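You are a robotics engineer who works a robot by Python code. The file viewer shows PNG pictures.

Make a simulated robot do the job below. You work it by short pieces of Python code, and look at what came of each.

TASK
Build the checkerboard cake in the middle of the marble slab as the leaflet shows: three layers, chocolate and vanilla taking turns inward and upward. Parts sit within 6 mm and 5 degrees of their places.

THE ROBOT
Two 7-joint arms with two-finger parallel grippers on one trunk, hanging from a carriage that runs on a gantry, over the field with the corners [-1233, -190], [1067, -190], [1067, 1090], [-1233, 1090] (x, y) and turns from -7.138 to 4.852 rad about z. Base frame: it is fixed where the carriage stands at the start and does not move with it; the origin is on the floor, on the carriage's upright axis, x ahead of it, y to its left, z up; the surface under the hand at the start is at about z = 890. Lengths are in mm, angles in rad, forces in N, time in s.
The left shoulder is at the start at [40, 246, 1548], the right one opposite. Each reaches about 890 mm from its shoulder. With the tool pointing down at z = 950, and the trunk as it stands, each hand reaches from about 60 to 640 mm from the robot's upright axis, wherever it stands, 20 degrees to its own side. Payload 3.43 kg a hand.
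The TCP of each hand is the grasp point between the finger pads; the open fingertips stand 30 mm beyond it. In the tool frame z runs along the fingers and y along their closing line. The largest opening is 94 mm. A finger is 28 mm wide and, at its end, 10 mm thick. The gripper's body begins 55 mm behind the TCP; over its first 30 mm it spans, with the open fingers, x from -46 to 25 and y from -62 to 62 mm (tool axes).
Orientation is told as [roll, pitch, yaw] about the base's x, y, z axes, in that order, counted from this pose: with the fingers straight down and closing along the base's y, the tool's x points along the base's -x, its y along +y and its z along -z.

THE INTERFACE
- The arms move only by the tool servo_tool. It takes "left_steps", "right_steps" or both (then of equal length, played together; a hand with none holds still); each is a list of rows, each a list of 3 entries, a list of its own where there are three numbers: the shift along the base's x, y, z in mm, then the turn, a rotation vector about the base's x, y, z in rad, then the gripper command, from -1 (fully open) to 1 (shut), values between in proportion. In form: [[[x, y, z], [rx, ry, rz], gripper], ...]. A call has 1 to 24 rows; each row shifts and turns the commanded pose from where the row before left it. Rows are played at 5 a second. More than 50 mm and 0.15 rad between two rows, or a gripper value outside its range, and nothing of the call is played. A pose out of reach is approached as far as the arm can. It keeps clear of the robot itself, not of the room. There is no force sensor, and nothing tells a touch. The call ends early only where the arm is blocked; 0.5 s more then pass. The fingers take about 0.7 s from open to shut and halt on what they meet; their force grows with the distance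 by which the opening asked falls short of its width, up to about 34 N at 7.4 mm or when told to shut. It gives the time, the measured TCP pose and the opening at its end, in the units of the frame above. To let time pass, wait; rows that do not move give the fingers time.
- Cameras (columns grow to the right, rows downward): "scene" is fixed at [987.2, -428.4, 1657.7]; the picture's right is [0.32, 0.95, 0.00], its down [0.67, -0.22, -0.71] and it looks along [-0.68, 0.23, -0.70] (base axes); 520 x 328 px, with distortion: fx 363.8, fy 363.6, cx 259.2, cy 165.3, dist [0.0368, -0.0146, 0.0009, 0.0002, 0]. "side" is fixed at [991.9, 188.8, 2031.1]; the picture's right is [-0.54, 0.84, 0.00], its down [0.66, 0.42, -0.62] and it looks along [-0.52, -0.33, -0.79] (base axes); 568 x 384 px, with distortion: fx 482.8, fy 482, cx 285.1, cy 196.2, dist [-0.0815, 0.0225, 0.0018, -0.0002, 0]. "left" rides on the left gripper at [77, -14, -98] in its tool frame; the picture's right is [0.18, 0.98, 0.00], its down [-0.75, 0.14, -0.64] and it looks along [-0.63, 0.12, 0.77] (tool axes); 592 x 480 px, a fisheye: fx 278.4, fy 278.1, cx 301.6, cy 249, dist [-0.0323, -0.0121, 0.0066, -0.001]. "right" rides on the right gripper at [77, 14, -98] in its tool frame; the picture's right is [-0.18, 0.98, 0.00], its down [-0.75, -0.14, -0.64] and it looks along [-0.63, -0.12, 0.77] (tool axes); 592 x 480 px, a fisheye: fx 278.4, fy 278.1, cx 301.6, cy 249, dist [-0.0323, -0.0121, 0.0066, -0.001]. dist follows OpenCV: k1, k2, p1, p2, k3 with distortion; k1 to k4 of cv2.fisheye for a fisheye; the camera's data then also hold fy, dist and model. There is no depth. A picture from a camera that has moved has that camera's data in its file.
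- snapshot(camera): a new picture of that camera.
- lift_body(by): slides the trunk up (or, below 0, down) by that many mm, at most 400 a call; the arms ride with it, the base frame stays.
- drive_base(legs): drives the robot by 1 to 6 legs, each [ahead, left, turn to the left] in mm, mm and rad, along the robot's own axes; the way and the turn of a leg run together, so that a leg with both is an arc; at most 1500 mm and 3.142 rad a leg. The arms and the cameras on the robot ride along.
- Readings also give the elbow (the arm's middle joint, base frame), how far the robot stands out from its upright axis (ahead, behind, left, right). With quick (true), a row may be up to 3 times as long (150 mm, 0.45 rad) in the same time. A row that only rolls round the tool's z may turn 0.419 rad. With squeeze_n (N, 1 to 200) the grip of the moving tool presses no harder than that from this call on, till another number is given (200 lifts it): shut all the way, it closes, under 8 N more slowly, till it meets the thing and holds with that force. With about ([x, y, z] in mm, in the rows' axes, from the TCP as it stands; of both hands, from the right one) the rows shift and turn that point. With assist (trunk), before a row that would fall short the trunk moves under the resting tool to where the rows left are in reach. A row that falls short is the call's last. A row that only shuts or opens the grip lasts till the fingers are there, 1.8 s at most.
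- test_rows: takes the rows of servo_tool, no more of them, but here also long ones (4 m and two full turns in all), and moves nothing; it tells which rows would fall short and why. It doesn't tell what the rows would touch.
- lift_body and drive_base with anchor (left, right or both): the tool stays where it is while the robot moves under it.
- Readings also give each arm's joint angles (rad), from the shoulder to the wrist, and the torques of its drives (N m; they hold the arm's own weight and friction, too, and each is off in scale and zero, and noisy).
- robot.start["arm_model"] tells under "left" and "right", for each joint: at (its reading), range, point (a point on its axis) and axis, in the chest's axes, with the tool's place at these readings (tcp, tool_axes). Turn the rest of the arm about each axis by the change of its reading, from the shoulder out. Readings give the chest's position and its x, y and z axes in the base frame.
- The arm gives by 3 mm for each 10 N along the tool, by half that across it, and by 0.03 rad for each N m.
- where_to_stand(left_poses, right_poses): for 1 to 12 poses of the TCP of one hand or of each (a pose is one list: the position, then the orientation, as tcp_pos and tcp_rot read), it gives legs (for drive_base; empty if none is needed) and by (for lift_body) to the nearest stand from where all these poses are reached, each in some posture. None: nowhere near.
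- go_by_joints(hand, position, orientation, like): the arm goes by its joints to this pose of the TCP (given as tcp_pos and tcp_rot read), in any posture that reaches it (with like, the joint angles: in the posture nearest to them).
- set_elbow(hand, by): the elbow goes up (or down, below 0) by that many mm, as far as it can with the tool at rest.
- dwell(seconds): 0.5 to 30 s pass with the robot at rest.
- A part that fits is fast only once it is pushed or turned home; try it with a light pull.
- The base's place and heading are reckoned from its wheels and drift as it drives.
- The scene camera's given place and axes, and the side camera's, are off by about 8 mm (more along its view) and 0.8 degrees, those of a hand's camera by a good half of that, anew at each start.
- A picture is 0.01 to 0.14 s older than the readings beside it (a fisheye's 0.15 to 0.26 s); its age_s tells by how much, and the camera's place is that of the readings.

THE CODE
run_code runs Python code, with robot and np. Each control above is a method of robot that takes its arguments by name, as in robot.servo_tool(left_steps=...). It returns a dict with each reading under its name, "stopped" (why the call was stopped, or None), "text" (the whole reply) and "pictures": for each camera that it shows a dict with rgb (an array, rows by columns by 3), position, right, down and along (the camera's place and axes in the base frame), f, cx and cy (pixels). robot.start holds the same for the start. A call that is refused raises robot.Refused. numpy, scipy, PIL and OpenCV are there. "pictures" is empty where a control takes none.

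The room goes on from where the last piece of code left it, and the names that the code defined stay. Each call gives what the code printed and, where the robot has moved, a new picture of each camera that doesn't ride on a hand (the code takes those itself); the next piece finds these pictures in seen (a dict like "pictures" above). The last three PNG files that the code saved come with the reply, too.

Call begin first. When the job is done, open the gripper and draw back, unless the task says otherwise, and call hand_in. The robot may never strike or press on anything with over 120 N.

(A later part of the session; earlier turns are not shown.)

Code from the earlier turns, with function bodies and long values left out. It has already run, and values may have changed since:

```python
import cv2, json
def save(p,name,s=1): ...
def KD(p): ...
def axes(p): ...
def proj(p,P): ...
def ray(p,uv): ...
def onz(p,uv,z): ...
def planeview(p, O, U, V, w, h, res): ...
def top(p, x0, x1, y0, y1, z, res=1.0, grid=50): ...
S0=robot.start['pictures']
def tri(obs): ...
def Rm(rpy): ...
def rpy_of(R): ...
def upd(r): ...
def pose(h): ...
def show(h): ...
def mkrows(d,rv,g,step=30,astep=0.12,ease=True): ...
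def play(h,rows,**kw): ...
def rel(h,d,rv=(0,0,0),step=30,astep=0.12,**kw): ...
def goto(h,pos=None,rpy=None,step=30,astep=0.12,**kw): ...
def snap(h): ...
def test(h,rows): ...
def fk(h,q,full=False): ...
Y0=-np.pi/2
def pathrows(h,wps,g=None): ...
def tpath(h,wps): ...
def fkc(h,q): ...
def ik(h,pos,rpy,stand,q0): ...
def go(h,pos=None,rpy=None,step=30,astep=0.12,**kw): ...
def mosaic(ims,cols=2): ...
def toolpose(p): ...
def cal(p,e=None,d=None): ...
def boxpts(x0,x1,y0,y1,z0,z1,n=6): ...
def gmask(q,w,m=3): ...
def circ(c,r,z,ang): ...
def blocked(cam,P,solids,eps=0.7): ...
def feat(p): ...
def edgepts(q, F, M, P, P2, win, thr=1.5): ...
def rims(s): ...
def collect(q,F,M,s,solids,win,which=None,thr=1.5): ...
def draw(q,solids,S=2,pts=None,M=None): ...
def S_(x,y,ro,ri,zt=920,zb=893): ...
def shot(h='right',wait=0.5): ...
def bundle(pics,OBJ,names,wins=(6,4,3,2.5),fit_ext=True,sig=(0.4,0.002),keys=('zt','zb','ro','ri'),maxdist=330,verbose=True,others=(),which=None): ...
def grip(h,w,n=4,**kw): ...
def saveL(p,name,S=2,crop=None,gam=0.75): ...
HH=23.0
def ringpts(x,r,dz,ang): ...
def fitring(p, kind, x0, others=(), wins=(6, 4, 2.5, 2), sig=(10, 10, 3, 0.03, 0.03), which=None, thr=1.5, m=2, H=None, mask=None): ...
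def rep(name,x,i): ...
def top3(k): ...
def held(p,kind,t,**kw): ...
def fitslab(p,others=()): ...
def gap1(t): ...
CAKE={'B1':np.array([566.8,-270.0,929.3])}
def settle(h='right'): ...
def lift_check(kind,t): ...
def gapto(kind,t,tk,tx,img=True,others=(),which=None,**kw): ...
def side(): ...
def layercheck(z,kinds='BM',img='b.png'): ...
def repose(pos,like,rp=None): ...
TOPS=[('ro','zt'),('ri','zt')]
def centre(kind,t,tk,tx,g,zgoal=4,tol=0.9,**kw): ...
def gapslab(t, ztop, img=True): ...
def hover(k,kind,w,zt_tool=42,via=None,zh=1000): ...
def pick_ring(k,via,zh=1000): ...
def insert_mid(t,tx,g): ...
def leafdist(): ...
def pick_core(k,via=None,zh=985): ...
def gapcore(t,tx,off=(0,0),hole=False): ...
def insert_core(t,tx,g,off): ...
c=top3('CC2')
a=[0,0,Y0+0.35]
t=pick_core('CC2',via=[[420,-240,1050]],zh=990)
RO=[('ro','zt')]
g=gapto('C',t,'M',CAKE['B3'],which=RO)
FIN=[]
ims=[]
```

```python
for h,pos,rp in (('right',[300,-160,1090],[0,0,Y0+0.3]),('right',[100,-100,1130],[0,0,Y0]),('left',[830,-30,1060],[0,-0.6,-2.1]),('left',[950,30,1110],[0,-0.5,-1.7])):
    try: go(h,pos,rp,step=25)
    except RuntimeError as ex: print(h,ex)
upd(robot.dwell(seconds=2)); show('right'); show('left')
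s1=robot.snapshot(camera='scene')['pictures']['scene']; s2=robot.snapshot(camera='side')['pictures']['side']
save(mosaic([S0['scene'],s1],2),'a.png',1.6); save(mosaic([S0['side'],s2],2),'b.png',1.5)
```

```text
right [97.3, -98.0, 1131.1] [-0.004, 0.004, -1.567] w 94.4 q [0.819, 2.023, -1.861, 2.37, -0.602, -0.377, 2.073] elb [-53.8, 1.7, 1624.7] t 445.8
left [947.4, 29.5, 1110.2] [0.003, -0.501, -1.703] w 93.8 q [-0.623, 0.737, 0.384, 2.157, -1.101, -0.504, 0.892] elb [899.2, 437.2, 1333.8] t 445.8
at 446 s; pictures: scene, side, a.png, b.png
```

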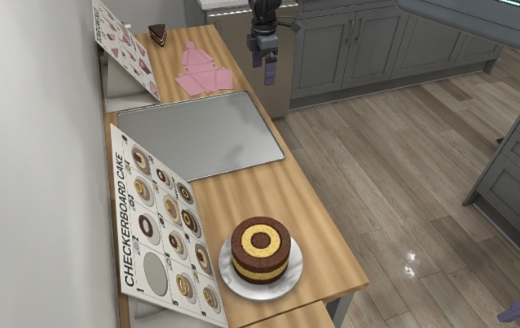

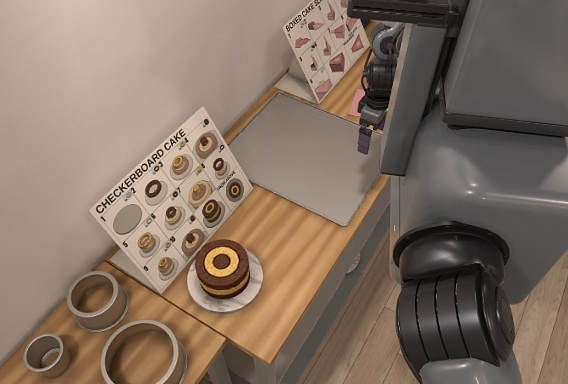

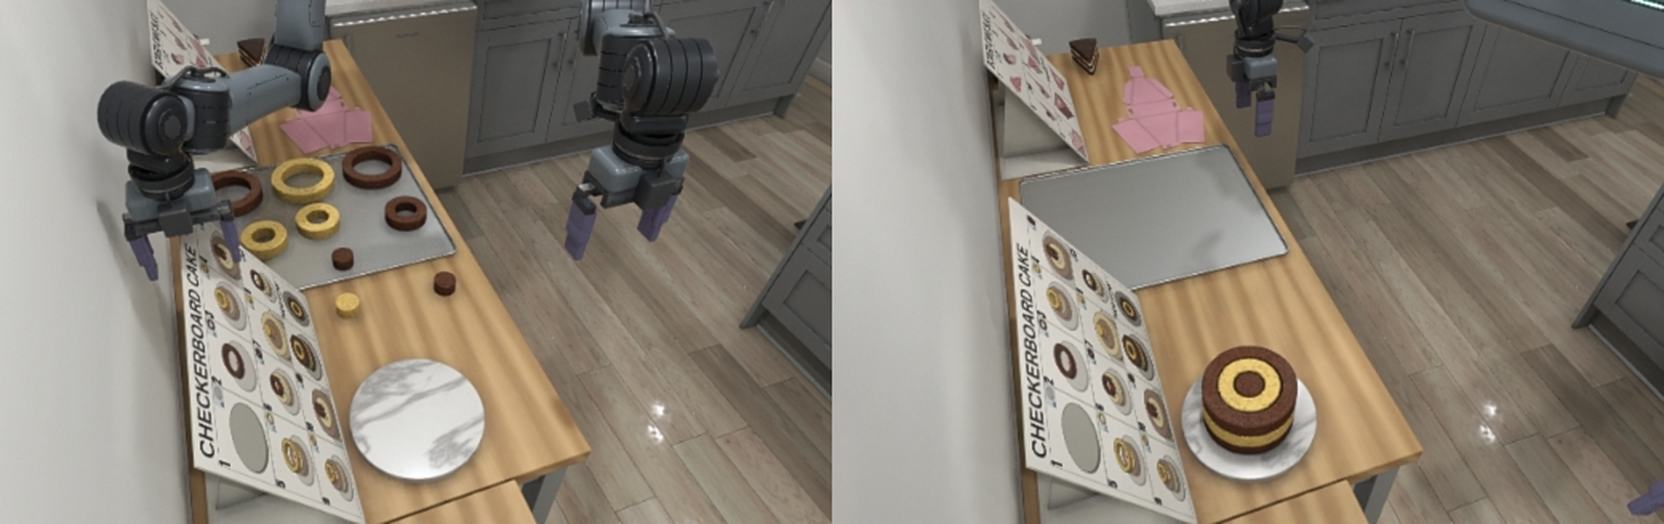

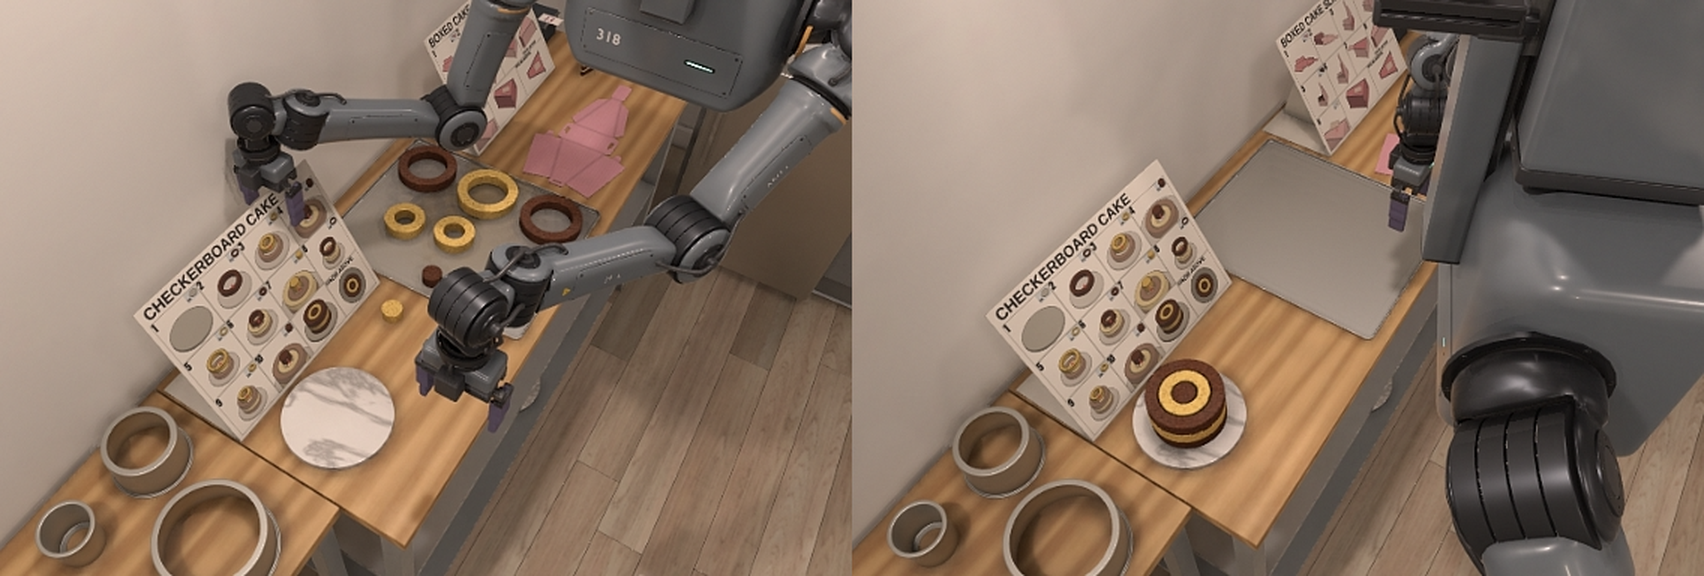

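Request:
hand_in()

```text
Handed in.
```

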